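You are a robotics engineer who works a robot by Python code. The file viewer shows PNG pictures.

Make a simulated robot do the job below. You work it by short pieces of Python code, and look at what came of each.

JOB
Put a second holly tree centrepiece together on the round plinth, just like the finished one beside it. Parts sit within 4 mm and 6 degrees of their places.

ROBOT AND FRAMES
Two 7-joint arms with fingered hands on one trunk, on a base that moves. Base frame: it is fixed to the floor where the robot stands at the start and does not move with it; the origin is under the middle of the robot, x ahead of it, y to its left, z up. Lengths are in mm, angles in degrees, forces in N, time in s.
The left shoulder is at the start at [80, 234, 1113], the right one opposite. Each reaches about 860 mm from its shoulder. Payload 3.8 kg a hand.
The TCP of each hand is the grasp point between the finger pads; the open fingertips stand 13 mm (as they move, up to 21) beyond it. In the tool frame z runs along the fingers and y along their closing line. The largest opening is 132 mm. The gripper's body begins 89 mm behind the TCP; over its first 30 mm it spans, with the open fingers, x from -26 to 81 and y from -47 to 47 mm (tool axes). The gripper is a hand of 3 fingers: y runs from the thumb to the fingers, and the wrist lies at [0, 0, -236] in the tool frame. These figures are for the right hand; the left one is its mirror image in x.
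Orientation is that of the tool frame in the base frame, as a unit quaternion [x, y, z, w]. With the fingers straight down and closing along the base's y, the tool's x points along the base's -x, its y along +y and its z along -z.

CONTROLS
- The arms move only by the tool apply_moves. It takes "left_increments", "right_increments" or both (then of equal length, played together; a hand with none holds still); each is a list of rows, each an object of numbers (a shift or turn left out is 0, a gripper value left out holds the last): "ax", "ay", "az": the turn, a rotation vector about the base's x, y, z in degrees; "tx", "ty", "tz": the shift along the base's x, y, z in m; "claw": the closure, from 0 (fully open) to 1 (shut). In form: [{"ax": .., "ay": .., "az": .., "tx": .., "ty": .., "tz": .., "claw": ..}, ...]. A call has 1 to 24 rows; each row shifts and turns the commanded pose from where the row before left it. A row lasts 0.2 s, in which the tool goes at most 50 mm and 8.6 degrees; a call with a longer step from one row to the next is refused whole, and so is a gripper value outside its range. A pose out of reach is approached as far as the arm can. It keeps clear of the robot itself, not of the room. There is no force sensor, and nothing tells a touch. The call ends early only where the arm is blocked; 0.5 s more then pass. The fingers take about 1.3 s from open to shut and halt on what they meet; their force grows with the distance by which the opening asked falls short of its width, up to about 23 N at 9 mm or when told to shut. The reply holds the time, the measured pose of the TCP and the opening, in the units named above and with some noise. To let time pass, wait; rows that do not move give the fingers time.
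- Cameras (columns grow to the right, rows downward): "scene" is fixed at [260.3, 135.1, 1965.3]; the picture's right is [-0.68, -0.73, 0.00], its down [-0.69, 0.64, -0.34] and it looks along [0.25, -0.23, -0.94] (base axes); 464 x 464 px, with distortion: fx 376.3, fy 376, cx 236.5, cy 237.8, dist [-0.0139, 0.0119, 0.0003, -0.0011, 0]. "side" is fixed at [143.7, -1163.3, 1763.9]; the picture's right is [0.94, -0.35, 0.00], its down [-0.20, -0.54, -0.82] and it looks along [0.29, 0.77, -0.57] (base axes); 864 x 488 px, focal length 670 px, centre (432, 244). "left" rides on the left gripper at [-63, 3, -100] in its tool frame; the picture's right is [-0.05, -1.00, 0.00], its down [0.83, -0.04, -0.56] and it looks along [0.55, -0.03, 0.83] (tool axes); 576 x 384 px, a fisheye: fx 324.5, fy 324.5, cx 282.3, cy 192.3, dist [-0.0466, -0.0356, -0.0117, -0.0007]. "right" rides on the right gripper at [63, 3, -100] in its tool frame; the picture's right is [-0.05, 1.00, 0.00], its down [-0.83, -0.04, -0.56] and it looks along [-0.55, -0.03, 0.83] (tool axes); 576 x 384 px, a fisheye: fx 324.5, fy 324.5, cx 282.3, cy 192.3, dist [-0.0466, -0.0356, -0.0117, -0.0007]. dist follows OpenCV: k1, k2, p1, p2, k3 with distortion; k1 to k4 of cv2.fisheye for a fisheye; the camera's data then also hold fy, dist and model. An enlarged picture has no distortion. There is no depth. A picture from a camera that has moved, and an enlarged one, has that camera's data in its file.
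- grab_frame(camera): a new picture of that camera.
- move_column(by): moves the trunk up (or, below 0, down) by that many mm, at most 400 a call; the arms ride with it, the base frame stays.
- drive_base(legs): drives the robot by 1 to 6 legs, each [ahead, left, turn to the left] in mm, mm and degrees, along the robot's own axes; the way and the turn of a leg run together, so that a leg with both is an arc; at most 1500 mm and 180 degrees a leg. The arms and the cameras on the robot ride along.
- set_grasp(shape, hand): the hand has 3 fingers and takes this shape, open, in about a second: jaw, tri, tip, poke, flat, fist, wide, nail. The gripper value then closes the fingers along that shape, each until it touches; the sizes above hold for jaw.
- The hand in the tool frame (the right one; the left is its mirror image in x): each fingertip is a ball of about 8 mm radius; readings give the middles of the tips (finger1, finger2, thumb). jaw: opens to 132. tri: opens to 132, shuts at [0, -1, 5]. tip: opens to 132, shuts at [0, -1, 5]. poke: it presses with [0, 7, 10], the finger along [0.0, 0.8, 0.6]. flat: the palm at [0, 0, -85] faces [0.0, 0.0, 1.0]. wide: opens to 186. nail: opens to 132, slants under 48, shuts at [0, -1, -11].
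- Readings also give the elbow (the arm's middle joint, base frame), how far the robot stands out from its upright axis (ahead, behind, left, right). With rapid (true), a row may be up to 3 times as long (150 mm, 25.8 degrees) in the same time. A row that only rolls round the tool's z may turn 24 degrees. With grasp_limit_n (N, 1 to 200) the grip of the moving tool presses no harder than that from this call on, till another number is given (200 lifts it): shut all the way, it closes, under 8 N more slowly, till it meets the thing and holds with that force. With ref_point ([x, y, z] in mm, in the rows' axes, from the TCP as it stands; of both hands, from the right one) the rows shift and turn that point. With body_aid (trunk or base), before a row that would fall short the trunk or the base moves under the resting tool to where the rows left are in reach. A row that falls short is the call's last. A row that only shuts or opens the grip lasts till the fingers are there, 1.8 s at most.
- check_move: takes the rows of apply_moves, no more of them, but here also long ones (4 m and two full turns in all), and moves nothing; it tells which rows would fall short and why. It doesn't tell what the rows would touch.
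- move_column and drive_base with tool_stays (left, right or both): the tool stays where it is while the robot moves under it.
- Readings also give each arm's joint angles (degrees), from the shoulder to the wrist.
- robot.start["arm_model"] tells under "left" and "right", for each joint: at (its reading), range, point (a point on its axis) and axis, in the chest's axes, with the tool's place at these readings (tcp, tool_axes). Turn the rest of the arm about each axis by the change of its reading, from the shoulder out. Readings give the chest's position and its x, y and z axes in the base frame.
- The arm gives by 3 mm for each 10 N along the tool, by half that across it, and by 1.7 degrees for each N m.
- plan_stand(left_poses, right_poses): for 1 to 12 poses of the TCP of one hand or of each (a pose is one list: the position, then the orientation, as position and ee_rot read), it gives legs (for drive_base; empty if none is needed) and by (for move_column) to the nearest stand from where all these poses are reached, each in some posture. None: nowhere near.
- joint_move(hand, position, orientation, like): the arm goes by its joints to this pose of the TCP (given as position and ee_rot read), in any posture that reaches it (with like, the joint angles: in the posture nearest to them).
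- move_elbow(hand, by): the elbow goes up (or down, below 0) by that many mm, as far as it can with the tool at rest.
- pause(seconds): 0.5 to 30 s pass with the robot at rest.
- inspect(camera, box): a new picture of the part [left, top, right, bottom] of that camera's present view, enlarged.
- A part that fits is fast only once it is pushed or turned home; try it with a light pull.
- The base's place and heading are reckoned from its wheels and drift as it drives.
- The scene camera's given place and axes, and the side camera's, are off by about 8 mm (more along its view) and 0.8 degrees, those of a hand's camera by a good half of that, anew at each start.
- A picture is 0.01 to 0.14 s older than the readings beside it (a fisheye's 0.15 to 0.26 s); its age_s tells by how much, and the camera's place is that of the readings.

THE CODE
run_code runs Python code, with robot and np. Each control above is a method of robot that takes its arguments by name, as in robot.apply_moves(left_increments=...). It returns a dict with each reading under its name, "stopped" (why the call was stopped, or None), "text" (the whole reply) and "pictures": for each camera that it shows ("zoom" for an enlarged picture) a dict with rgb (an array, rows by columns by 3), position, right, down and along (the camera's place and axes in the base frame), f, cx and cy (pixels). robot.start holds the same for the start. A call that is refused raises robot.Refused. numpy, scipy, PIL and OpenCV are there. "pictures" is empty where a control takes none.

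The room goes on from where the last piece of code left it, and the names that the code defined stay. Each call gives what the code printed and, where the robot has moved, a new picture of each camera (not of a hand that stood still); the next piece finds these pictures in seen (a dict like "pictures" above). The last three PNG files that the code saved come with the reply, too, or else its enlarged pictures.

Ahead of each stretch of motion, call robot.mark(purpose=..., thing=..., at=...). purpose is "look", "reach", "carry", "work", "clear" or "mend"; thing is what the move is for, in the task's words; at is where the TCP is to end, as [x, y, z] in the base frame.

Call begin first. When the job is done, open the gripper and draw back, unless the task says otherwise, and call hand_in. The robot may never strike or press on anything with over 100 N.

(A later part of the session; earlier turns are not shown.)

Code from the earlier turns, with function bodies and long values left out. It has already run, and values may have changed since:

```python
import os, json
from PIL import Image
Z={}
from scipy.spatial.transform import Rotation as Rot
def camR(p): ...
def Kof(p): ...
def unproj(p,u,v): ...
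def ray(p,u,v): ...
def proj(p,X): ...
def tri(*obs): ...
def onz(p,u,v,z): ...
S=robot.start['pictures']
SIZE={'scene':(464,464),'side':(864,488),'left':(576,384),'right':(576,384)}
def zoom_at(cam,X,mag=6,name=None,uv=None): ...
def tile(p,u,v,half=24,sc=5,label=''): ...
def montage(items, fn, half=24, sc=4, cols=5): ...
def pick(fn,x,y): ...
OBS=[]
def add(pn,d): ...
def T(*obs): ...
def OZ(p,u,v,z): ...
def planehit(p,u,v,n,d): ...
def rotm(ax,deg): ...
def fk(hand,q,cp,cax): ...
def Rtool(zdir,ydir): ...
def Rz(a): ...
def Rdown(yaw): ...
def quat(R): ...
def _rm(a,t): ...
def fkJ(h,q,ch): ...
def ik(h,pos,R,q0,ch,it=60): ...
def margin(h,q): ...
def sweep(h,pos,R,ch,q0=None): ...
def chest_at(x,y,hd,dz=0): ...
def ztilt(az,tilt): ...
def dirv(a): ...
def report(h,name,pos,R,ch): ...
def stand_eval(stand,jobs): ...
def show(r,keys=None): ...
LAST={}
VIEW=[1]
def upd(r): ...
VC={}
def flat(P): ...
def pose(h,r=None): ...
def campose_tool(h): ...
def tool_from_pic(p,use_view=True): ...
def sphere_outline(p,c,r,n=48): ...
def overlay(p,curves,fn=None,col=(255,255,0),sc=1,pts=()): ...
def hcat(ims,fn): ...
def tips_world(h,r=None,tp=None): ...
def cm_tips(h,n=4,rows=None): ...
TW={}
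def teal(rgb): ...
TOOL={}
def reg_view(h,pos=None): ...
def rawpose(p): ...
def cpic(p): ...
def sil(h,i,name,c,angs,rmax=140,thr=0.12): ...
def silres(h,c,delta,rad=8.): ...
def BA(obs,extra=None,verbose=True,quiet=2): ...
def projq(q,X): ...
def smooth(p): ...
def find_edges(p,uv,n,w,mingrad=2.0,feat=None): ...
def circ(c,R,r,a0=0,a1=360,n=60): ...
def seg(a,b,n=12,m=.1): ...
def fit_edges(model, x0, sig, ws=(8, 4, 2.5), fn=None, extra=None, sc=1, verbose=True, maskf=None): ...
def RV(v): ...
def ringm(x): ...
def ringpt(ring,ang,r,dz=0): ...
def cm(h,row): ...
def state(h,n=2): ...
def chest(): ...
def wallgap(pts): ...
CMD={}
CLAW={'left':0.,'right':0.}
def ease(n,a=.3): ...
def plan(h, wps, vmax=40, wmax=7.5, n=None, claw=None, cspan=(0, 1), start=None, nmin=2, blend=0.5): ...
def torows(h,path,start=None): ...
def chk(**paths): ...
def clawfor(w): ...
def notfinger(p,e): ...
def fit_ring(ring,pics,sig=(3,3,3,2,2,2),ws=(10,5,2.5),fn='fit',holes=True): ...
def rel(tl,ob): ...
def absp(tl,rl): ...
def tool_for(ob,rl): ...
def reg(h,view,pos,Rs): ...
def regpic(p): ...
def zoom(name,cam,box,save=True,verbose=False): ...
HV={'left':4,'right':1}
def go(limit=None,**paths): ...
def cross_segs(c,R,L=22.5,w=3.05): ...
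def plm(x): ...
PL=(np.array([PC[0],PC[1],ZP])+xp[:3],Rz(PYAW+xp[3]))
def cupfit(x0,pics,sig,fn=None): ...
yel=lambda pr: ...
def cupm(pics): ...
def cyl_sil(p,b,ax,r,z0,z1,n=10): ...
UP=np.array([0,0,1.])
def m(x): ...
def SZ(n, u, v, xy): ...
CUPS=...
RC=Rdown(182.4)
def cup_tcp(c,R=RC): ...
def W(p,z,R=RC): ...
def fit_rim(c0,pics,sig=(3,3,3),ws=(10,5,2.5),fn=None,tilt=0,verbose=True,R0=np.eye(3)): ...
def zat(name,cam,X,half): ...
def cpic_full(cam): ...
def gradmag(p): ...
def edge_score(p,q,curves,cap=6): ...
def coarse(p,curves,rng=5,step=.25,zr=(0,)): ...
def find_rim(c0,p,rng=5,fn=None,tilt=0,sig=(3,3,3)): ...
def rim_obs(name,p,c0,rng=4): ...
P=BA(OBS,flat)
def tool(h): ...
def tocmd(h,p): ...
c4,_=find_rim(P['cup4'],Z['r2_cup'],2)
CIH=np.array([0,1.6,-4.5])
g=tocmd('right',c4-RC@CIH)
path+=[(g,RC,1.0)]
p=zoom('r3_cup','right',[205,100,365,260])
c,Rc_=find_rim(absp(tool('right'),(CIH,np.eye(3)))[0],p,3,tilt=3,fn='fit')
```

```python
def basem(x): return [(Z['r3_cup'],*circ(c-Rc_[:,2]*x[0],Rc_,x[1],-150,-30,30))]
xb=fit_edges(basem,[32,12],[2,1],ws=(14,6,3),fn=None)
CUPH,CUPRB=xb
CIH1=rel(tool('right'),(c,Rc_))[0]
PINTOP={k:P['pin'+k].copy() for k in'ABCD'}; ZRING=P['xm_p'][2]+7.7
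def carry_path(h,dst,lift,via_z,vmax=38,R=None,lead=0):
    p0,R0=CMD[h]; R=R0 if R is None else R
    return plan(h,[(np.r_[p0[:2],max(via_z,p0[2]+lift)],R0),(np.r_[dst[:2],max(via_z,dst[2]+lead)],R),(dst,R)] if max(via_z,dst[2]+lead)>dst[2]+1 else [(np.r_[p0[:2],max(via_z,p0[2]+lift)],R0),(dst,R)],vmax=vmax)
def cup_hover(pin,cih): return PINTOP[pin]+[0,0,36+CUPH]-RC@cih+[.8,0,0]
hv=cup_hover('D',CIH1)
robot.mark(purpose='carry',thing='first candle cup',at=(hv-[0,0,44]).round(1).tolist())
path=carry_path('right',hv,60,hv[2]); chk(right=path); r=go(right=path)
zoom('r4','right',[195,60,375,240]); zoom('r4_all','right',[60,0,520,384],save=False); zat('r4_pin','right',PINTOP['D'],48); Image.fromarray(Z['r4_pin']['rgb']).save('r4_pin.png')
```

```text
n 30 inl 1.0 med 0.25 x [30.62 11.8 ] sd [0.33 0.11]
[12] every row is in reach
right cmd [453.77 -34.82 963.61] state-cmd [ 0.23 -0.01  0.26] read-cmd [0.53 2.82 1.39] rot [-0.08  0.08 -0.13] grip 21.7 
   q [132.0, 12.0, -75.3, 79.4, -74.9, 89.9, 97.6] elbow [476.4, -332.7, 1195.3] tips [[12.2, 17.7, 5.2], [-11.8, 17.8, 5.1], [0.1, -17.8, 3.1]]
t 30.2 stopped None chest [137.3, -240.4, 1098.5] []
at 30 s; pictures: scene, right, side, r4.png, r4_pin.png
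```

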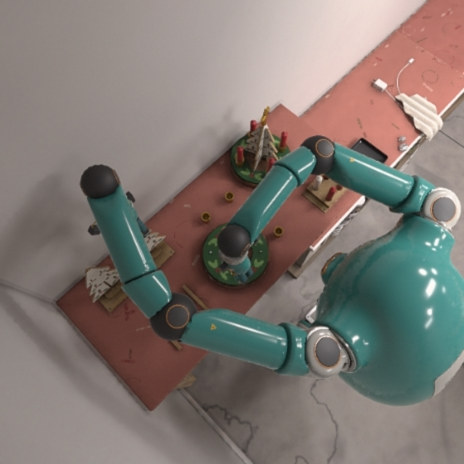

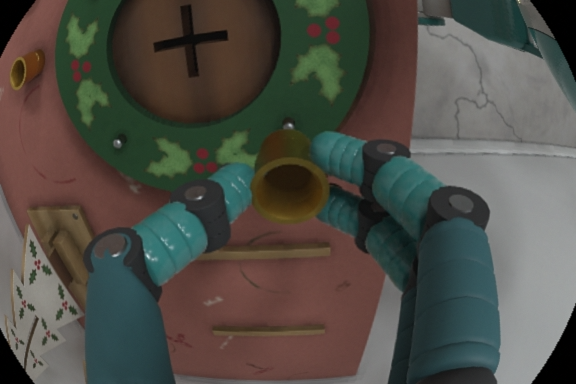

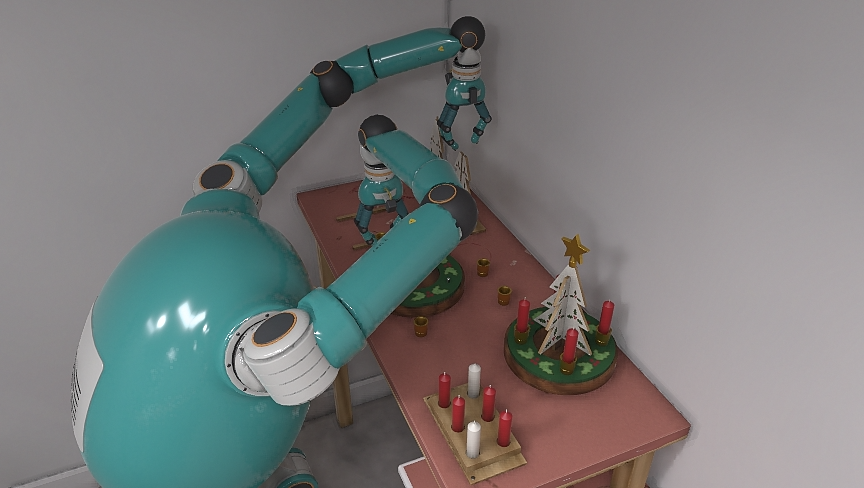

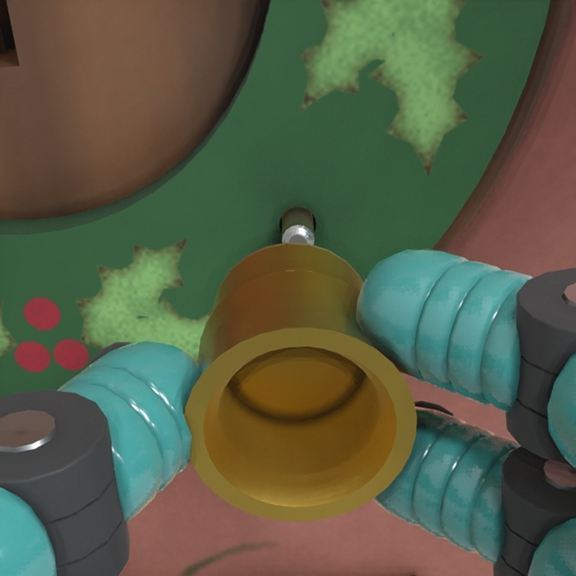

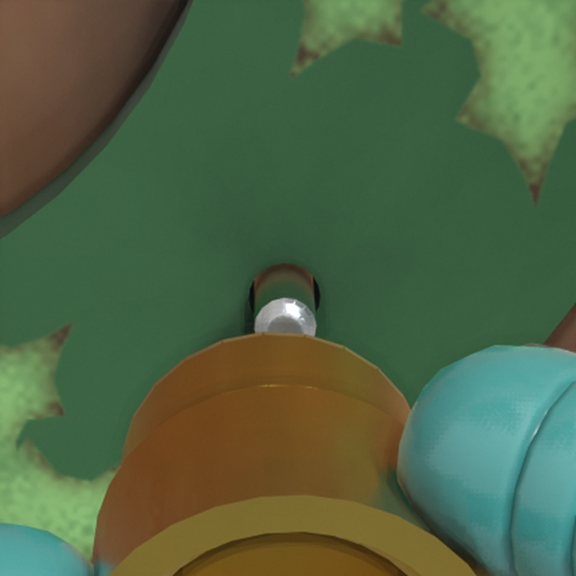

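```python
pins=np.array([P['pin'+k] for k in'ABDC']); PC=pins.mean(0); PYAW=np.mean((np.degrees(np.arctan2(*(pins-PC)[:,1::-1].T))+90)%90-45)
PL=(np.array([PC[0],PC[1],P['xm_p'][2]]),Rz(PYAW)); print(PL[0],PYAW)
PANG=dict(A=-45,B=45,D=135,C=-135)
ASM=dict(ring=np.array([0,0,7.5]),pinz=15.5,pinr=2.95,L=22.4,w=3.1,ro=99.1,ri=52.)
def pinpos(k,z=None): return PL[0]+PL[1]@dirv(PANG[k])*75+[0,0,ASM['pinz'] if z is None else z]
def posed(p,w):
    key=(p['cam'],p['view']); old=VC.get(key); VC[key]=np.array(w); q=cpic(p)
    if old is None: del VC[key]
    else: VC[key]=old
    return dict(q=q,p=p)
def asm_curves(A,pins='ABCD',cross=True):
    o=cross_segs(PL[0],PL[1],A['L'],A['w']) if cross else []
    o+=[circ(PL[0]+A['ring'],PL[1],A['ro'],n=140),circ(PL[0]+A['ring'],PL[1],A['ri'],n=90)]
    o+=[circ(PL[0]+PL[1]@dirv(PANG[k])*75+[0,0,A['pinz']],PL[1],A['pinr'],n=16) for k in pins]
    return o
zoom('r4_pl','right',[90,0,400,200],save=False); zat('r4_pinB','right',pinpos('B'),48); zat('r4_cross','right',PL[0],60)
def m(x):
    A=dict(ASM,ring=ASM['ring']+x[6:9],pinz=x[9],ro=x[10],ri=x[11],w=x[12]); o=[]
    for n in['r4_pl','r4_pin','r4_pinB','r4_cross']:
        pp=posed(Z[n],x[:6]); o+=[(pp,*cv) for cv in asm_curves(A)]
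    for n in['t8']: o+=[(Z[n],*cv) for cv in asm_curves(A)]
    return o
x=fit_edges(m,[-.8,0,0,0,0,0,0,0,0,15.5,99.1,52,3.1],[1,1,1,.15,.15,.15,.5,.5,1,.5,.2,.2,.2],ws=(10,5,2.5),fn='fit',maskf=notfinger)
```

```text
[506.49 -85.73 886.43] 2.4557711202955765
n 694 inl 0.81 med 0.24 x [-0.43  4.43  2.71 -1.71 -0.01 -0.48 -0.35  0.07  1.42 15.44 98.87 51.74  3.27] sd [0.21 0.45 0.25 0.14 0.06 0.06 0.08 0.07 0.26 0.19 0.05 0.06 0.03]
at 30 s; pictures: none, as the robot has not moved
```

View /workdir/runs/start0/fit.png

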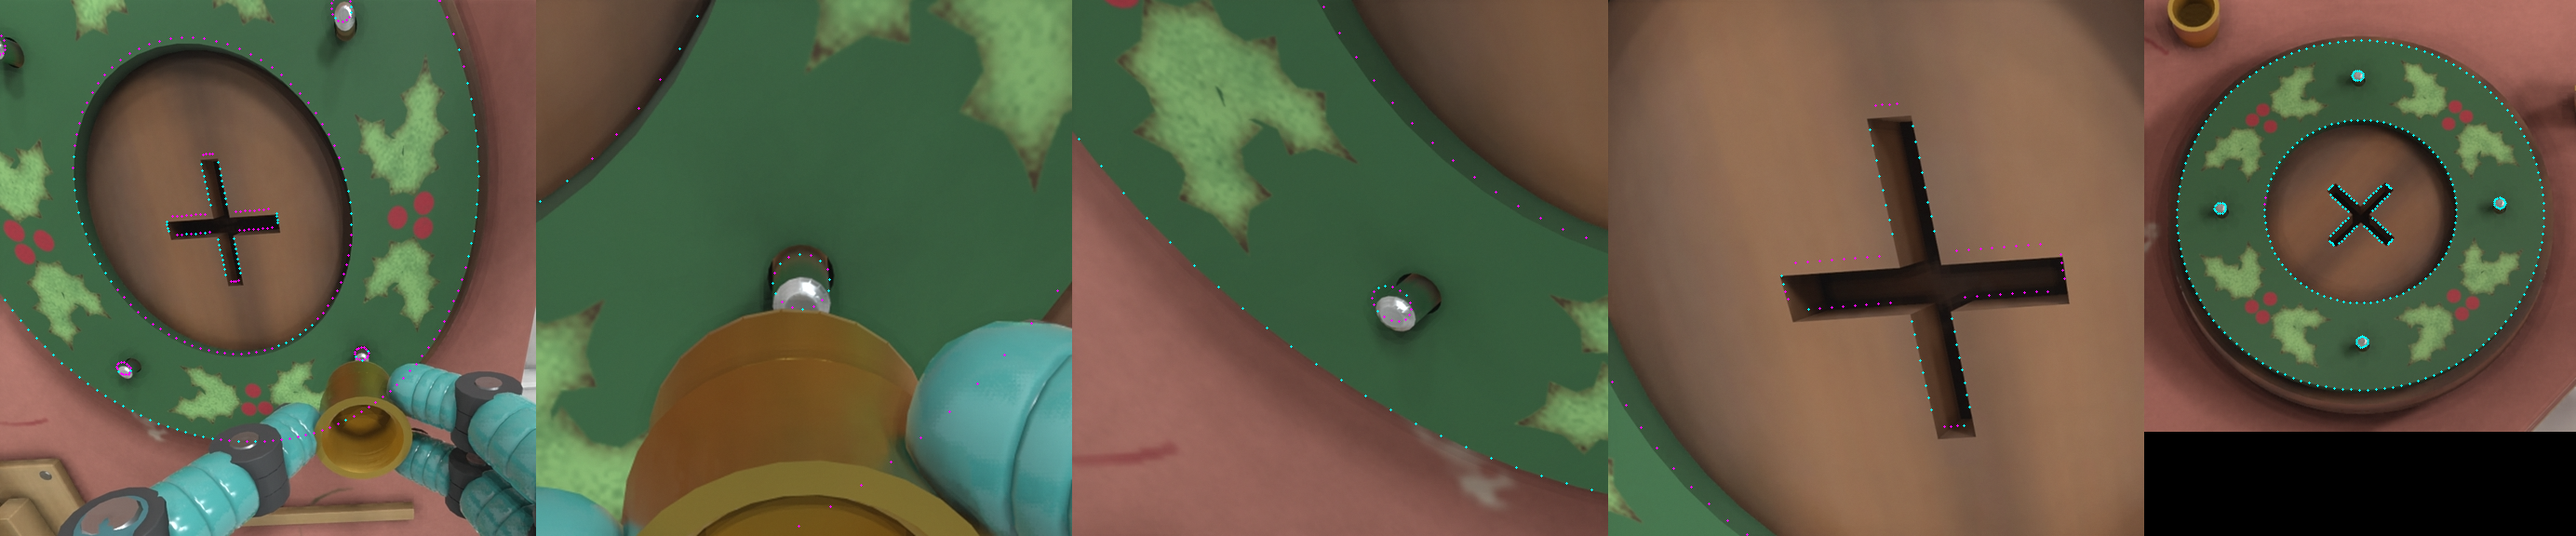

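```python
d=coarse(Z['r4_pl'],asm_curves(ASM),5,.5); print(d)
x=fit_edges(m,[-d[0],-d[1],0,0,0,0,0,0,0,15.5,99.1,52,3.1],[1,1,1,.15,.15,.15,.5,.5,1,.5,.2,.2,.2],ws=(7,4,2.5),fn='fit',maskf=notfinger)
Image.open('fit.png').resize((1845,384)).save('fit_s.png')
```

```text
[-0.5  3.   0. ]
n 814 inl 0.98 med 0.17 x [ 0.39 -2.81  1.33 -0.1   0.09 -0.02 -0.13 -0.06  0.69 15.59 98.9  51.83  3.25] sd [0.2  0.27 0.16 0.08 0.06 0.03 0.05 0.03 0.17 0.13 0.05 0.04 0.02]
at 30 s; pictures: fit_s.png
```

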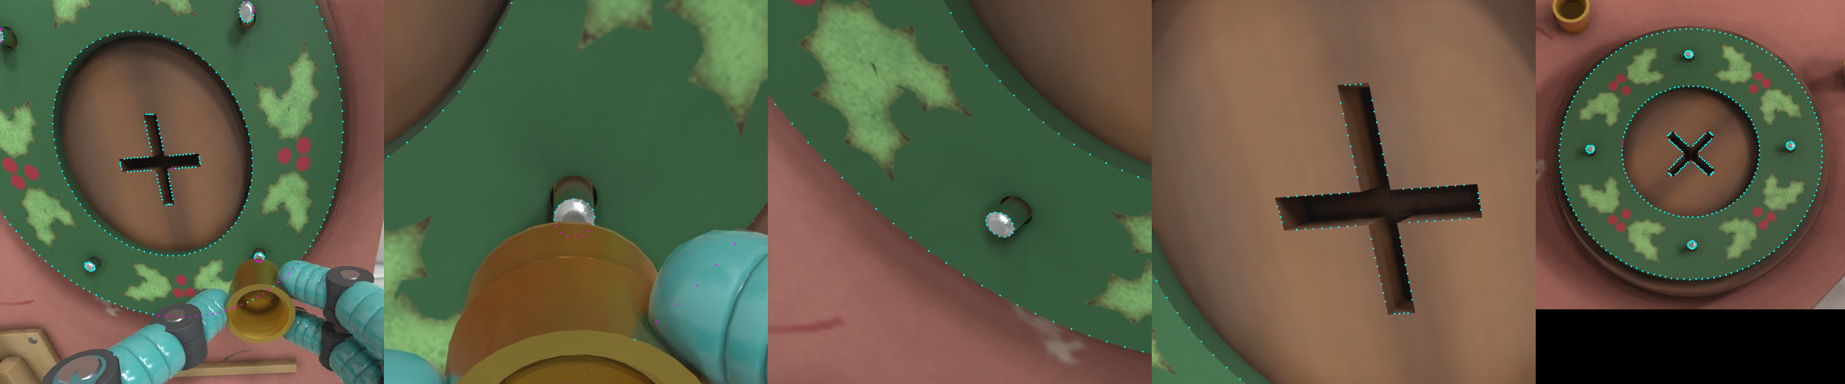

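```python
ASM.update(ring=ASM['ring']+x[6:9],pinz=x[9],ro=x[10],ri=x[11],w=x[12]); VC[('right',HV['right'])]=x[:6]
def locate(h,pics,curves,fn=None,rng=5,rot=.15):
    key=(h,HV[h]); VC.pop(key,None); d=coarse(pics[0],curves,rng,.5)
    def m(x):
        o=[]
        for p in pics: pp=posed(p,x); o+=[(pp,*cv) for cv in curves]
        return o
    x=fit_edges(m,np.r_[-d,0,0,0],[1.5,1.5,1.5,rot,rot,rot],ws=(8,4,2.5),fn=fn,maskf=notfinger); VC[key]=x; return x
CUPH=31.0
def cup_in_hand(pics,c0,fn=None,rb=None):
    d=coarse(pics[0],[circ(c0,np.eye(3),r,n=40) for r in(14.5,11.85)],2.5)
    def m(x):
        R=RV([x[3],x[4],0]); o=[]
        for p in pics:
            v=cpic(p)['position']-x[:3]; a=np.degrees(np.arctan2(v[1],v[0]))
            o+=[(p,*circ(x[:3],R,r,n=48)) for r in(14.5,11.85)]+[(p,*circ(x[:3]-R[:,2]*CUPH,R,rb or CUPRB,a-62,a+62,30))]
        return o
    x=fit_edges(m,np.r_[c0+d,0,0],[2,2,2,3,3],ws=(12,6,3,2),fn=fn,maskf=notfinger); R=RV([x[3],x[4],0])
    return x[:3],R
def basem(x): return [(Z['r3_cup'],*circ(c-UP*CUPH,np.eye(3),x[0],-150,-30,30))]
CUPRB=fit_edges(basem,[11.8],[1],ws=(6,3))[0]
cup_in_hand([Z['r3_cup']],c)
cc,cR=cup_in_hand([Z['r4']],absp(tool('right'),(CIH1,np.eye(3)))[0],fn='fit')
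print(rel(tool('right'),(cc,cR))[0]); foot=cc-cR[:,2]*CUPH; print('foot-pin',foot-pinpos('D'))
```

```text
n 30 inl 0.97 med 0.18 x [11.83] sd [0.03]
n 118 inl 0.96 med 0.48 x [ 437.32 -324.97  893.62   -0.11    0.05] sd [0.04 0.09 0.15 0.1  0.13]
n 106 inl 0.93 med 0.46 x [451.96 -37.89 970.46  -0.56  -1.26] sd [0.05 0.11 0.19 0.12 0.16]
[-0.01  2.31 -5.36]
foot-pin [ 1.41 -3.18 37.44]
at 30 s; pictures: fit.png
```

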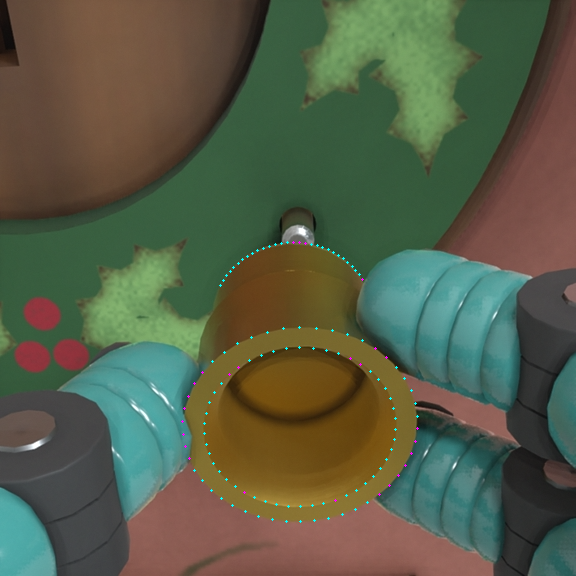

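```python
def align(h,pt,Robj,goal,Rgoal=None):
    # commanded pose that takes the held point pt (world, as measured) to goal and rights the part
    tp,tR=tool(h)
    if Rgoal is None:
        z=Robj[:,2]; ax=np.cross(z,UP); D=Rot.from_rotvec(ax/max(np.linalg.norm(ax),1e-9)*np.arcsin(np.linalg.norm(ax))).as_matrix()
    else: D=Rgoal@Robj.T
    return CMD[h][0]+(goal+D@(tp-pt)-tp),D@CMD[h][1]
def down_path(h,pos,R,hs):
    return [(pos+[0,0,z],R,None) for z in hs]
seat=pinpos('D',ASM['ring'][2]); pos,R=align('right',foot,cR,seat); print(pos)
path=down_path('right',pos,R,[36,24,14,9,6,3,0,-1.5])
r=go(right=path)
VCprev=VC[('right',HV['right']-1)]
zoom('r5','right',[195,90,375,270]); zoom('r5_pl','right',[60,0,420,240],save=False)
locate('right',[Z['r5_pl']],asm_curves(ASM,'ABC'),fn='fit')
cc,cR=cup_in_hand([Z['r5']],absp(tool('right'),(CIH1,np.eye(3)))[0]); print(rel(tool('right'),(cc,cR))[0],'foot-seat',cc-cR[:,2]*CUPH-seat)
```

```text
[452.93 -31.89 918.73]
right cmd [452.93 -31.89 917.23] state-cmd [ 0.41 -0.19  0.4 ] read-cmd [0.97 0.69 5.37] rot [ 0.31  0.14 -0.05] grip 22.1 
   q [128.0, 11.2, -77.8, 80.9, -77.6, 85.8, 98.2] elbow [487.5, -331.3, 1168.5] tips [[12.0, 17.0, 4.1], [-12.0, 18.0, 5.0], [-0.1, -17.0, 3.0]]
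t 32.1 stopped None chest [136.9, -240.7, 1098.6] []
n 240 inl 0.98 med 0.13 x [-0.32  0.59  5.59 -0.02 -0.03 -0.01] sd [0.2  0.21 0.1  0.07 0.07 0.06]
n 71 inl 0.72 med 0.6 x [451.93 -29.4  930.17  -2.54   2.89] sd [0.05 0.15 0.21 0.19 0.27]
[-2.27  1.21 -6.91] foot-seat [-0.87  4.24  4.61]
at 32 s; pictures: scene, right, side, r5.png, fit.png
```

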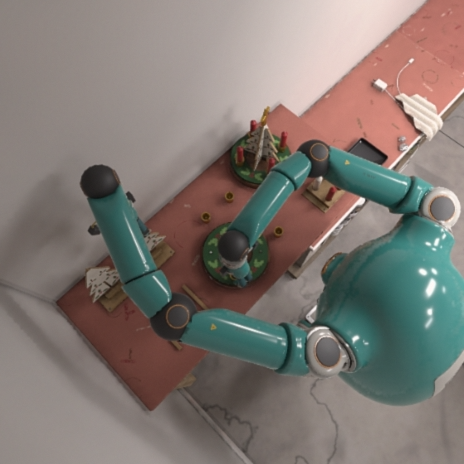

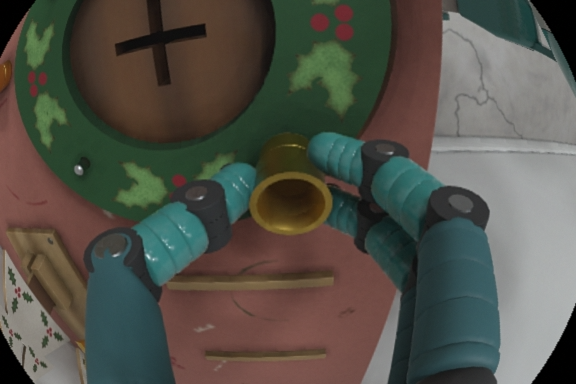

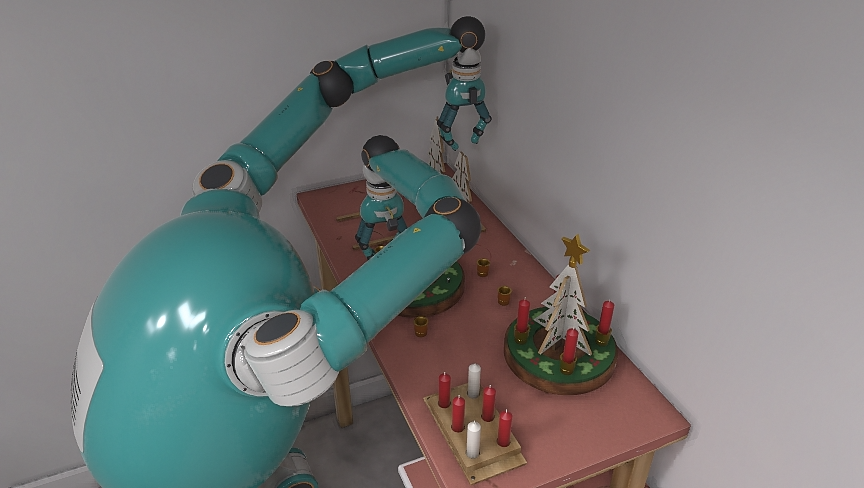

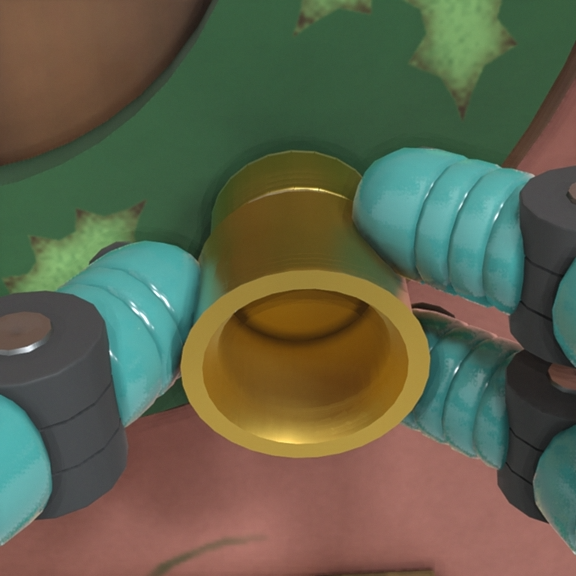

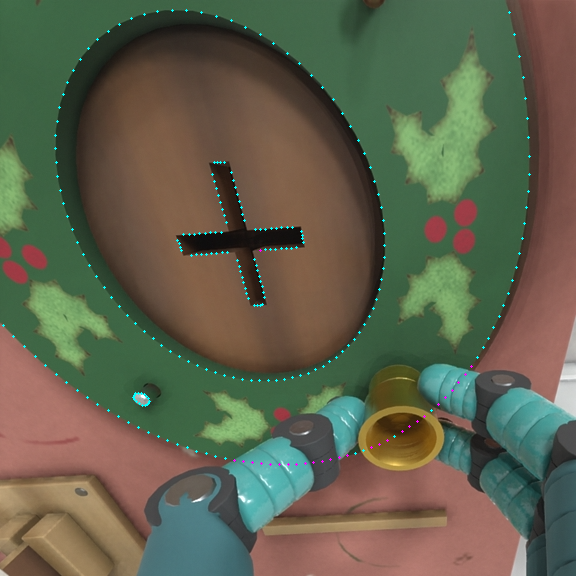

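```python
def go(limit=None,settle=2,**paths):
    n=max(len(p) for p in paths.values()); n=min(24,n+settle)
    for h in paths: paths[h]=paths[h]+[paths[h][-1][:2]+(None,)]*(n-len(paths[h]))
    kw={h+'_increments':torows(h,p) for h,p in paths.items()}
    if limit: kw['grasp_limit_n']=limit
    r=upd(robot.apply_moves(**kw))
    for h,p in paths.items():
        CMD[h]=(p[-1][0],p[-1][1])
        for x in p:
            if x[2] is not None: CLAW[h]=x[2]
        ps,A=state(h,1); TW[h]=A; pr,Rr=pose(h); HV[h]=VIEW[0]; reg(h,VIEW[0],ps,[Rr])
        print(h,'cmd',CMD[h][0],'state-cmd',ps-CMD[h][0],'read-cmd',pr-CMD[h][0],'rot',np.degrees(Rot.from_matrix(Rr@CMD[h][1].T).as_rotvec()),'grip',LAST[h+'_grip_width'],'\n   q',LAST[h+'_joint angles'],'elbow',LAST[h+'_elbow'],'tips',((A-ps)@Rr).round(1).tolist())
    print('t',r['clock'],'stopped',r['stopped'],'chest',r['chest position'],[l for l in r['text'].split('\n') if 'short' in l or 'block' in l])
    return r
robot.mark(purpose='mend',thing='first candle cup',at=[452.9,-35,918])
CIH2=rel(tool('right'),(cc,cR))[0]
p0,R0_=CMD['right']
r=go(right=[(p0+[0,0,8],R0_,None),(p0+[0,-2,14],R0_,None),(p0+[0,-3.5,16],R0_,None)])
zoom('r6','right',[195,90,375,270]); zoom('r6_pl','right',[60,0,420,240],save=False)
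locate('right',[Z['r6_pl']],asm_curves(ASM,'ABC'))
cc,cR=cup_in_hand([Z['r6']],absp(tool('right'),(CIH2,np.eye(3)))[0],fn='fit'); print(rel(tool('right'),(cc,cR))[0],'foot-seat',cc-cR[:,2]*CUPH-seat)
```

```text
right cmd [452.93 -35.39 933.23] state-cmd [ 0.24 -0.11  0.44] read-cmd [ 0.67 -0.31 -0.13] rot [-0.02  0.13 -0.05] grip 21.4 
   q [128.9, 12.0, -77.0, 81.5, -76.6, 86.9, 98.3] elbow [485.0, -336.8, 1175.9] tips [[12.3, 17.1, 4.4], [-11.7, 17.1, 4.7], [-0.3, -17.4, 2.8]]
t 33.2 stopped None chest [137.3, -240.5, 1098.5] []
n 256 inl 0.98 med 0.13 x [-0.81  0.2   0.19 -0.01 -0.04 -0.03] sd [0.23 0.19 0.13 0.07 0.08 0.06]
n 108 inl 0.98 med 0.45 x [450.32 -34.25 944.19  -4.43   0.5 ] sd [0.04 0.09 0.14 0.11 0.19]
[ -1.26   2.33 -10.29] foot-seat [-1.19 -1.63 18.66]
at 33 s; pictures: scene, right, side, r6.png, fit.png
```

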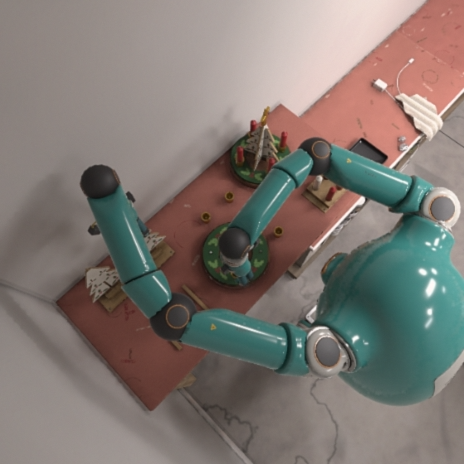

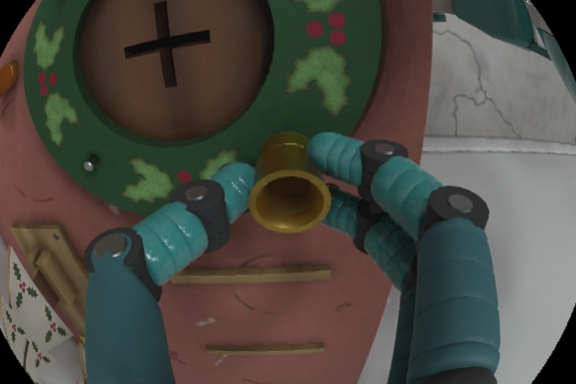

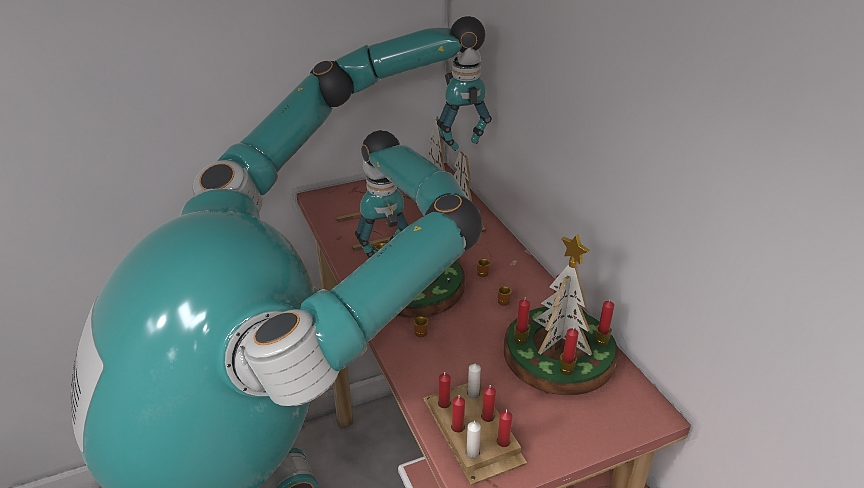

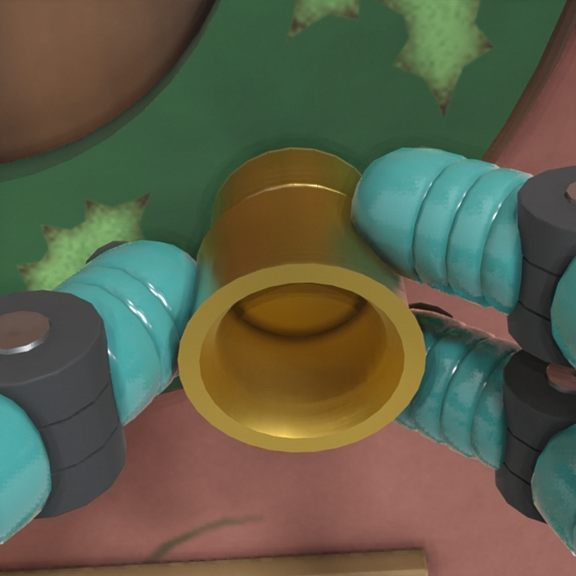

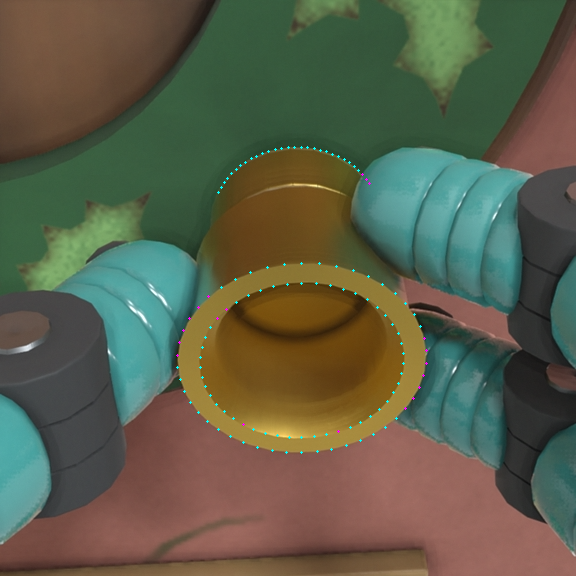

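```python
CIH2=rel(tool('right'),(cc,cR))[0]; foot=cc-cR[:,2]*CUPH
pos,R=align('right',foot,cR,seat); print(pos)
robot.mark(purpose='carry',thing='first candle cup',at=pos.round(1).tolist())
path=down_path('right',pos,R,[15,11.5,9,6.5,4,1.5,0,-1])
r=go(right=path)
zoom('r7','right',[195,90,375,270]); zoom('r7_pl','right',[60,0,420,240],save=False)
locate('right',[Z['r7_pl']],asm_curves(ASM,'ABC'))
cc,cR=cup_in_hand([Z['r7']],absp(tool('right'),(CIH2,np.eye(3)))[0],fn='fit'); print(rel(tool('right'),(cc,cR))[0],'foot-seat',cc-cR[:,2]*CUPH-seat)
```

```text
[453.93 -35.35 914.63]
right cmd [453.93 -35.35 913.63] state-cmd [0.23 0.02 0.45] read-cmd [-0.63 -0.55  1.87] rot [ 0.1  -0.08 -0.1 ] grip 21.4 
   q [125.9, 14.8, -77.7, 87.2, -80.5, 81.4, 100.6] elbow [496.0, -351.6, 1162.7] tips [[11.8, 17.1, 3.7], [-12.2, 17.1, 4.8], [0.2, -17.4, 3.4]]
t 35.3 stopped None chest [137.1, -240.6, 1098.6] []
n 240 inl 0.98 med 0.12 x [-0.2  -0.47  2.16 -0.    0.02 -0.02] sd [0.16 0.17 0.1  0.06 0.07 0.07]
n 105 inl 0.98 med 0.37 x [451.71 -35.6  927.01   0.31   0.09] sd [0.04 0.1  0.12 0.1  0.16]
[ -1.25   2.31 -10.68] foot-seat [ 0.43 -0.42  1.39]
at 35 s; pictures: scene, right, side, r7.png, fit.png
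```

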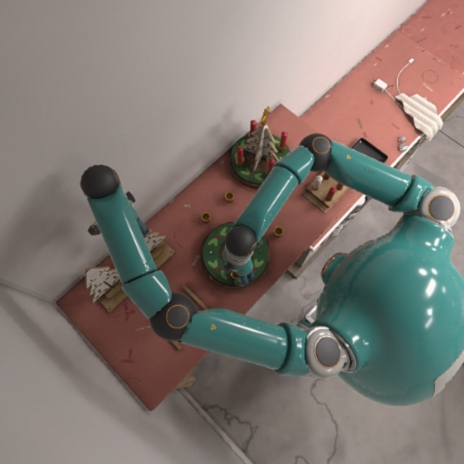

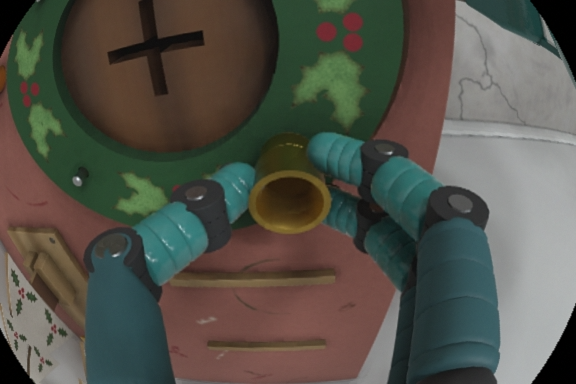

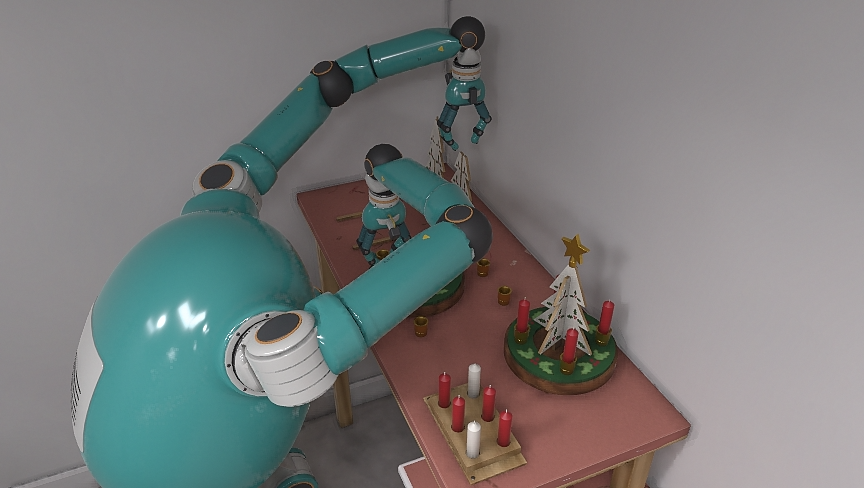

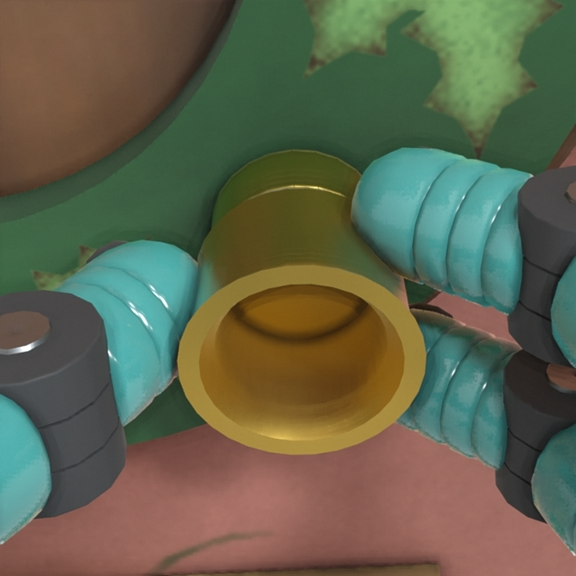

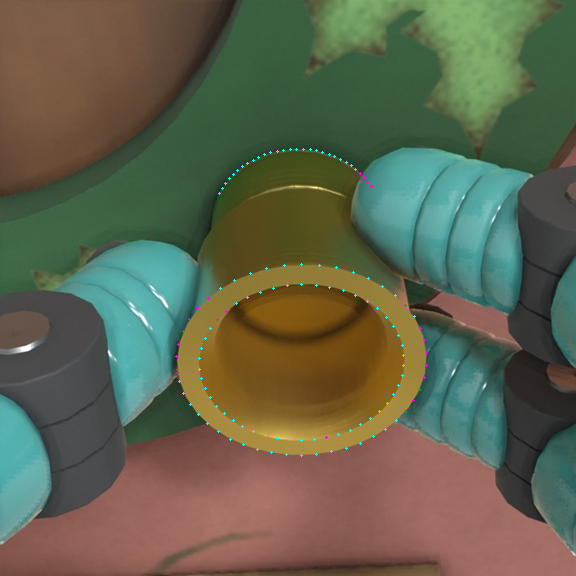

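```python
for n,angs in[('m2',None),('m3',None)]:
    c0=np.r_[P[n][:2],926.6]
    def m(x):
        o=[]
        for k in['r1_model','s_mod_lo','t_grain','r_model']:
            p=Z[k]; v=cpic(p)['position']-x[:3]; a=np.degrees(np.arctan2(v[1],v[0]))
            o+=[(p,*circ(x[:3],np.eye(3),r,a-100,a+100,24)) for r in(14.5,11.85)]
        return o
    x=fit_edges(m,c0,[2,2,3],ws=(3,2.5,2),fn='fit')
mc=np.mean([P[k] for k in['m1','m2','m3','m4']],0); print(mc)
def m(x): return [(Z[k],*circ(x[:3],np.eye(3),98.9,n=120)) for k in['r1_model','s_mod_lo','t_grain','r_model']]
x=fit_edges(m,np.r_[mc[:2],894.6],[2,2,3],ws=(4,3,2))
```

```text
n 189 inl 0.99 med 0.27 x [ 621.85 -347.33  926.06] sd [0.08 0.06 0.1 ]
n 184 inl 0.97 med 0.33 x [ 662.72 -445.09  926.24] sd [0.09 0.07 0.1 ]
[ 691.02 -375.85  999.29]
n 382 inl 0.88 med 0.36 x [ 691.29 -375.85  894.99] sd [0.07 0.06 0.09]
at 35 s; pictures: none, as the robot has not moved
```

```python
robot.mark(purpose='work',thing='first candle cup',at=(pos-[0,0,3]).round(1).tolist())
r=go(right=down_path('right',pos,R,[-3]))
zoom('r8','right',[195,90,375,270],save=False); zoom('r8_pl','right',[60,0,420,240],save=False)
locate('right',[Z['r8_pl']],asm_curves(ASM,'ABC'))
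cc,cR=cup_in_hand([Z['r8']],cc); print(rel(tool('right'),(cc,cR))[0],'foot-seat',cc-cR[:,2]*CUPH-seat)
```

```text
right cmd [453.93 -35.35 911.63] state-cmd [0.23 0.02 0.45] read-cmd [-0.43 -0.25  2.47] rot [0.02 0.15 0.07] grip 21.3 
   q [125.9, 14.7, -77.8, 87.0, -80.5, 81.4, 100.5] elbow [496.5, -352.8, 1159.1] tips [[11.8, 17.1, 3.8], [-12.2, 17.1, 4.9], [0.2, -17.4, 3.4]]
t 36.0 stopped None chest [136.9, -240.8, 1098.6] []
n 236 inl 0.97 med 0.14 x [-0.58 -0.33  3.13  0.03 -0.03 -0.07] sd [0.18 0.24 0.1  0.08 0.07 0.12]
n 105 inl 0.96 med 0.4 x [451.34 -35.46 926.31  -0.05   0.09] sd [0.04 0.1  0.13 0.11 0.16]
[ -1.22   2.49 -10.97] foot-seat [ 0.05 -0.47  0.68]
at 36 s; pictures: scene, side, 277_zoom.png, 278_zoom.png
```

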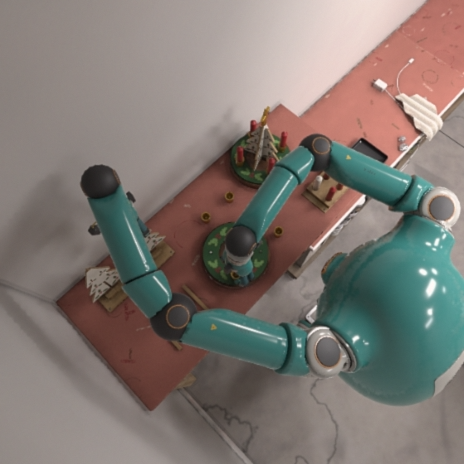

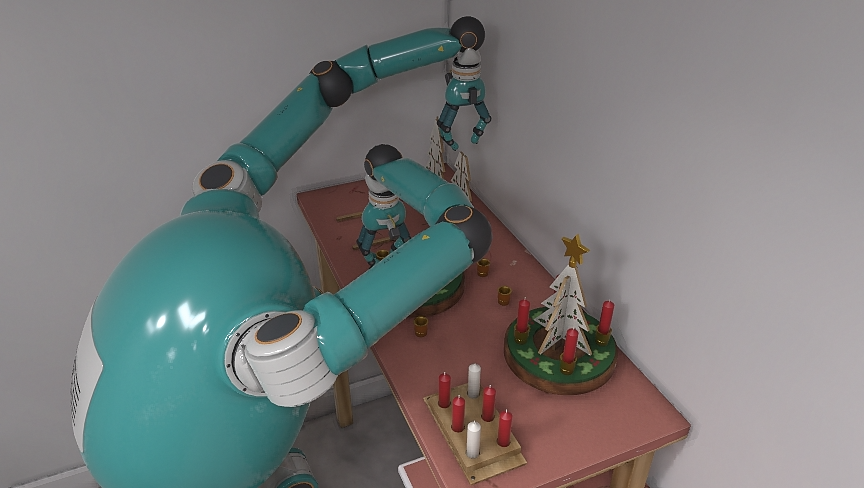

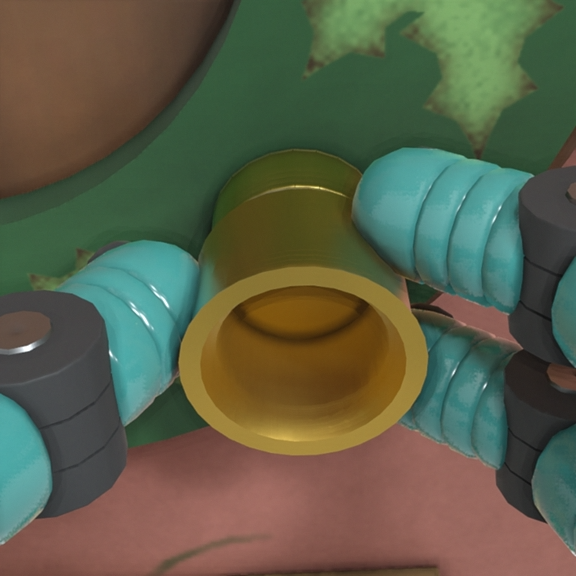

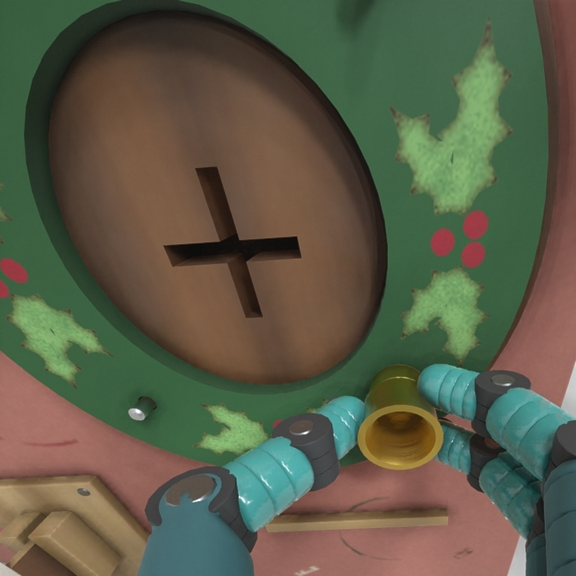

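```python
BIAS=np.array([.7,0,-.3])
def release(h,w,up=2.5):
    p,R=CMD[h]; return [(p+[0,0,up],R,None),(p+[0,0,up],R,clawfor(w))]
def reach_path(h,g,R,z_via,claw=None,vmax=38,drop=None,cspan=(0,1)):
    p0,R0=CMD[h]
    return plan(h,[(np.r_[p0[:2],z_via],R0),(np.r_[g[:2],z_via if drop is None else g[2]+drop],R),(g+[0,0,12],R)],vmax=vmax,claw=claw,cspan=cspan)+[(g+[0,0,4],R,None),(g,R,None)]
def clear_z(path,pts,rad):
    return [round(min([p[2] for p,R,c in path if np.linalg.norm(p[:2]-np.array(q[:2]))<rad] or [9999])) for q in pts]
robot.mark(purpose='clear',thing='first candle cup',at=[454,-35,960])
r=go(right=release('right',44),settle=0)
g=P['cup1']-RC@np.array([0,2.0,-4.5])+BIAS
robot.mark(purpose='reach',thing='second candle cup',at=g.round(1).tolist())
path=reach_path('right',g,RC,975,drop=75)
for p_,_,_ in path: print(p_.round(0),end=' ')
chk(right=path)
r=go(right=path,settle=1)
p=zoom('r9','right',[195,90,375,270]); c1,_=find_rim(P['cup1'],p,3); print(rel(tool('right'),(c1,np.eye(3)))[0])
```

```text
right cmd [453.93 -35.35 914.13] state-cmd [ 0.23 -0.15  0.29] read-cmd [1.07 0.05 0.07] rot [ 0.02 -0.16 -0.11] grip 44.5 
   q [125.9, 14.8, -77.8, 87.1, -80.5, 81.4, 100.5] elbow [496.2, -352.9, 1164.8] tips [[12.3, 30.1, 5.1], [-11.8, 29.2, 5.2], [-0.5, -30.4, 2.8]]
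t 37.4 stopped None chest [137.3, -240.5, 1098.5] []
[454. -35. 925.] [454. -35. 950.] [475. -42. 973.] [509. -53. 972.] [542. -63. 970.] [575. -73. 968.] [609. -84. 966.] [642. -94. 963.] [ 660. -100.  937.] [ 660. -100.  912.] [ 660. -100.  901.] [ 660. -100.  893.] [ 660. -100.  889.] [13] every row is in reach
right cmd [ 660.36 -100.05  888.5 ] state-cmd [ 0.31 -0.12  0.08] read-cmd [ 1.64  0.05 -0.7 ] rot [ 0.08 -0.08  0.11] grip 44.6 
   q [120.9, 13.2, -80.9, 46.7, -82.0, 87.9, 60.3] elbow [497.8, -350.8, 1130.5] tips [[12.0, 29.7, 5.0], [-11.9, 28.7, 5.1], [-0.4, -29.9, 3.1]]
t 40.3 stopped None chest [137.3, -240.5, 1098.5] []
n 94 inl 0.95 med 0.42 x [657.27 -99.78 891.72  -0.    -0.  ] sd [0.03 0.1  0.16 0.   0.  ]
[-0.54  3.37 -3.15]
at 40 s; pictures: scene, right, side, r9.png
```

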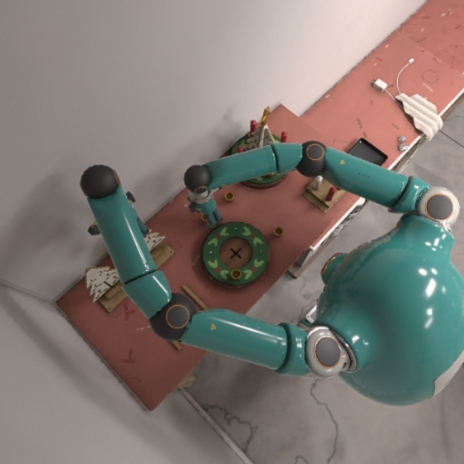

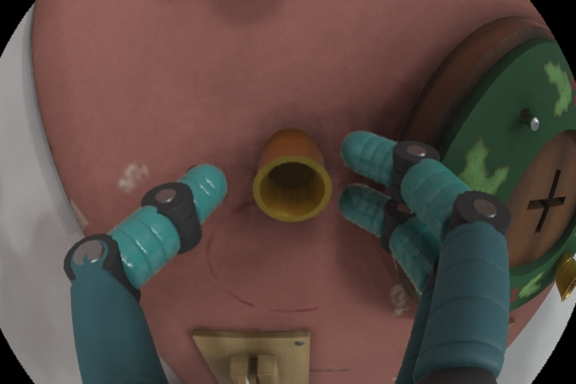

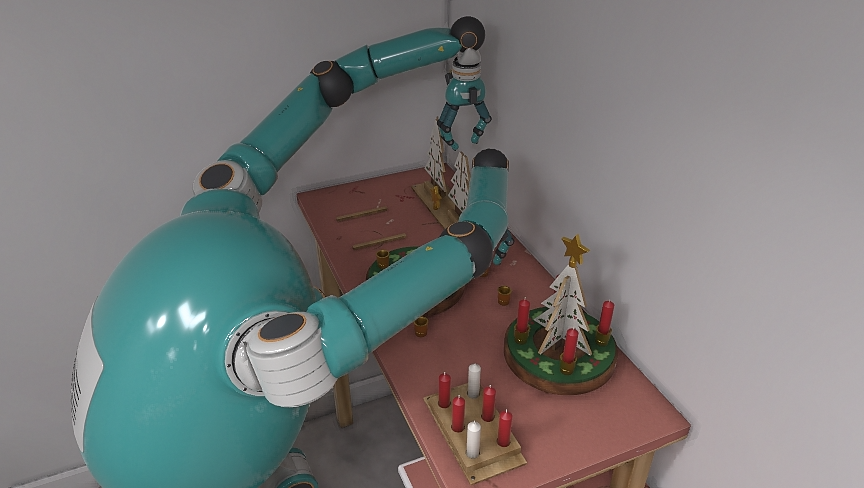

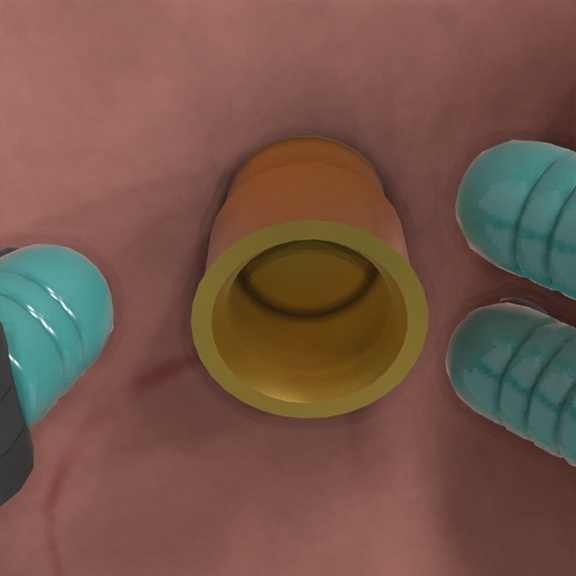

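```python
def cup_pick_and_hover(pin,corr,name):
    g=CMD['right'][0]+corr
    go(right=[(g,RC,None),(g,RC,1.0)],limit=14,settle=0)
    assert 17<LAST['right_grip_width']<28
    hv=pinpos(pin)+[0,0,9+32]-RC@np.array([0,2.3,-5.3])+BIAS
    robot.mark(purpose='carry',thing=name,at=(hv-[0,0,18]).round(1).tolist())
    path=plan('right',[(np.r_[g[:2],958],RC),(np.r_[hv[:2],958],RC),(hv,RC)],vmax=30)
    print(' '.join(str(p_.round(0)) for p_,_,_ in path))
    go(right=path,settle=3)
def cup_measure(pin,pins,fn='fit',cih=(0,2.3,-5.3)):
    a=zoom('rc','right',[195,90,375,270],save=False)
    u,v=proj(cpic_full('right'),PL[0])[0]
    b=zoom('rc_pl','right',[60,0,520,384],save=False); c_=zat('rc_pl2','right',PL[0]+[0,0,5],110)
    locate('right',[c_,b],asm_curves(ASM,pins),fn='fit2',rng=3)
    cc,cR=cup_in_hand([a],absp(tool('right'),(np.array(cih),np.eye(3)))[0],fn='fit1')
    hcat([Image.open('fit1.png'),Image.open('fit2.png')],fn); os.remove('fit1.png'); os.remove('fit2.png')
    seat=pinpos(pin,ASM['ring'][2]); foot=cc-cR[:,2]*CUPH
    print('in hand',rel(tool('right'),(cc,cR))[0],'foot-seat',foot-seat,'rim z',cc[2]); return foot,cR,seat
cup_pick_and_hover('B',np.array([-1.1,.3,-.8]),'second candle cup')
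foot,cR,seat=cup_measure('B','AC')
```

```text
right cmd [659.26 -99.75 887.7 ] state-cmd [0.41 0.08 0.05] read-cmd [ 0.94 -0.65 -0.1 ] rot [ 0.08 -0.08  0.03] grip 19.8 
   q [120.8, 13.4, -81.0, 47.4, -82.0, 87.8, 60.8] elbow [499.4, -354.5, 1130.7] tips [[12.1, 16.7, 5.2], [-11.9, 16.7, 5.2], [-0.3, -19.9, 4.3]]
t 42.0 stopped None chest [137.3, -240.5, 1098.5] []
[ 659. -100.  897.] [ 659. -100.  916.] [656. -97. 943.] [637. -85. 957.] [615. -69. 958.] [592. -53. 958.] [570. -37. 958.] [560. -30. 946.] [560. -30. 937.]
right cmd [560.2  -30.37 937.43] state-cmd [0.46 0.04 0.07] read-cmd [ 0.2   0.17 -0.13] rot [ 0.08 -0.08  0.03] grip 19.1 
   q [128.0, 8.5, -78.0, 57.1, -78.7, 90.5, 77.4] elbow [481.4, -321.3, 1162.8] tips [[11.5, 15.7, 5.0], [-11.5, 16.7, 6.0], [-0.0, -18.8, 4.0]]
t 44.5 stopped None chest [137.3, -240.6, 1098.5] []
n 443 inl 0.91 med 0.18 x [-0.1  -0.29  0.59 -0.04  0.12 -0.09] sd [0.2  0.27 0.13 0.09 0.07 0.09]
n 108 inl 0.96 med 0.43 x [559.25 -29.86 944.21  -2.38  -1.31] sd [0.04 0.09 0.15 0.11 0.17]
in hand [-0.87  1.17 -6.16] foot-seat [ 2.76 -0.68 18.62] rim z 944.2118672007285
at 45 s; pictures: scene, right, side, fit.png
```

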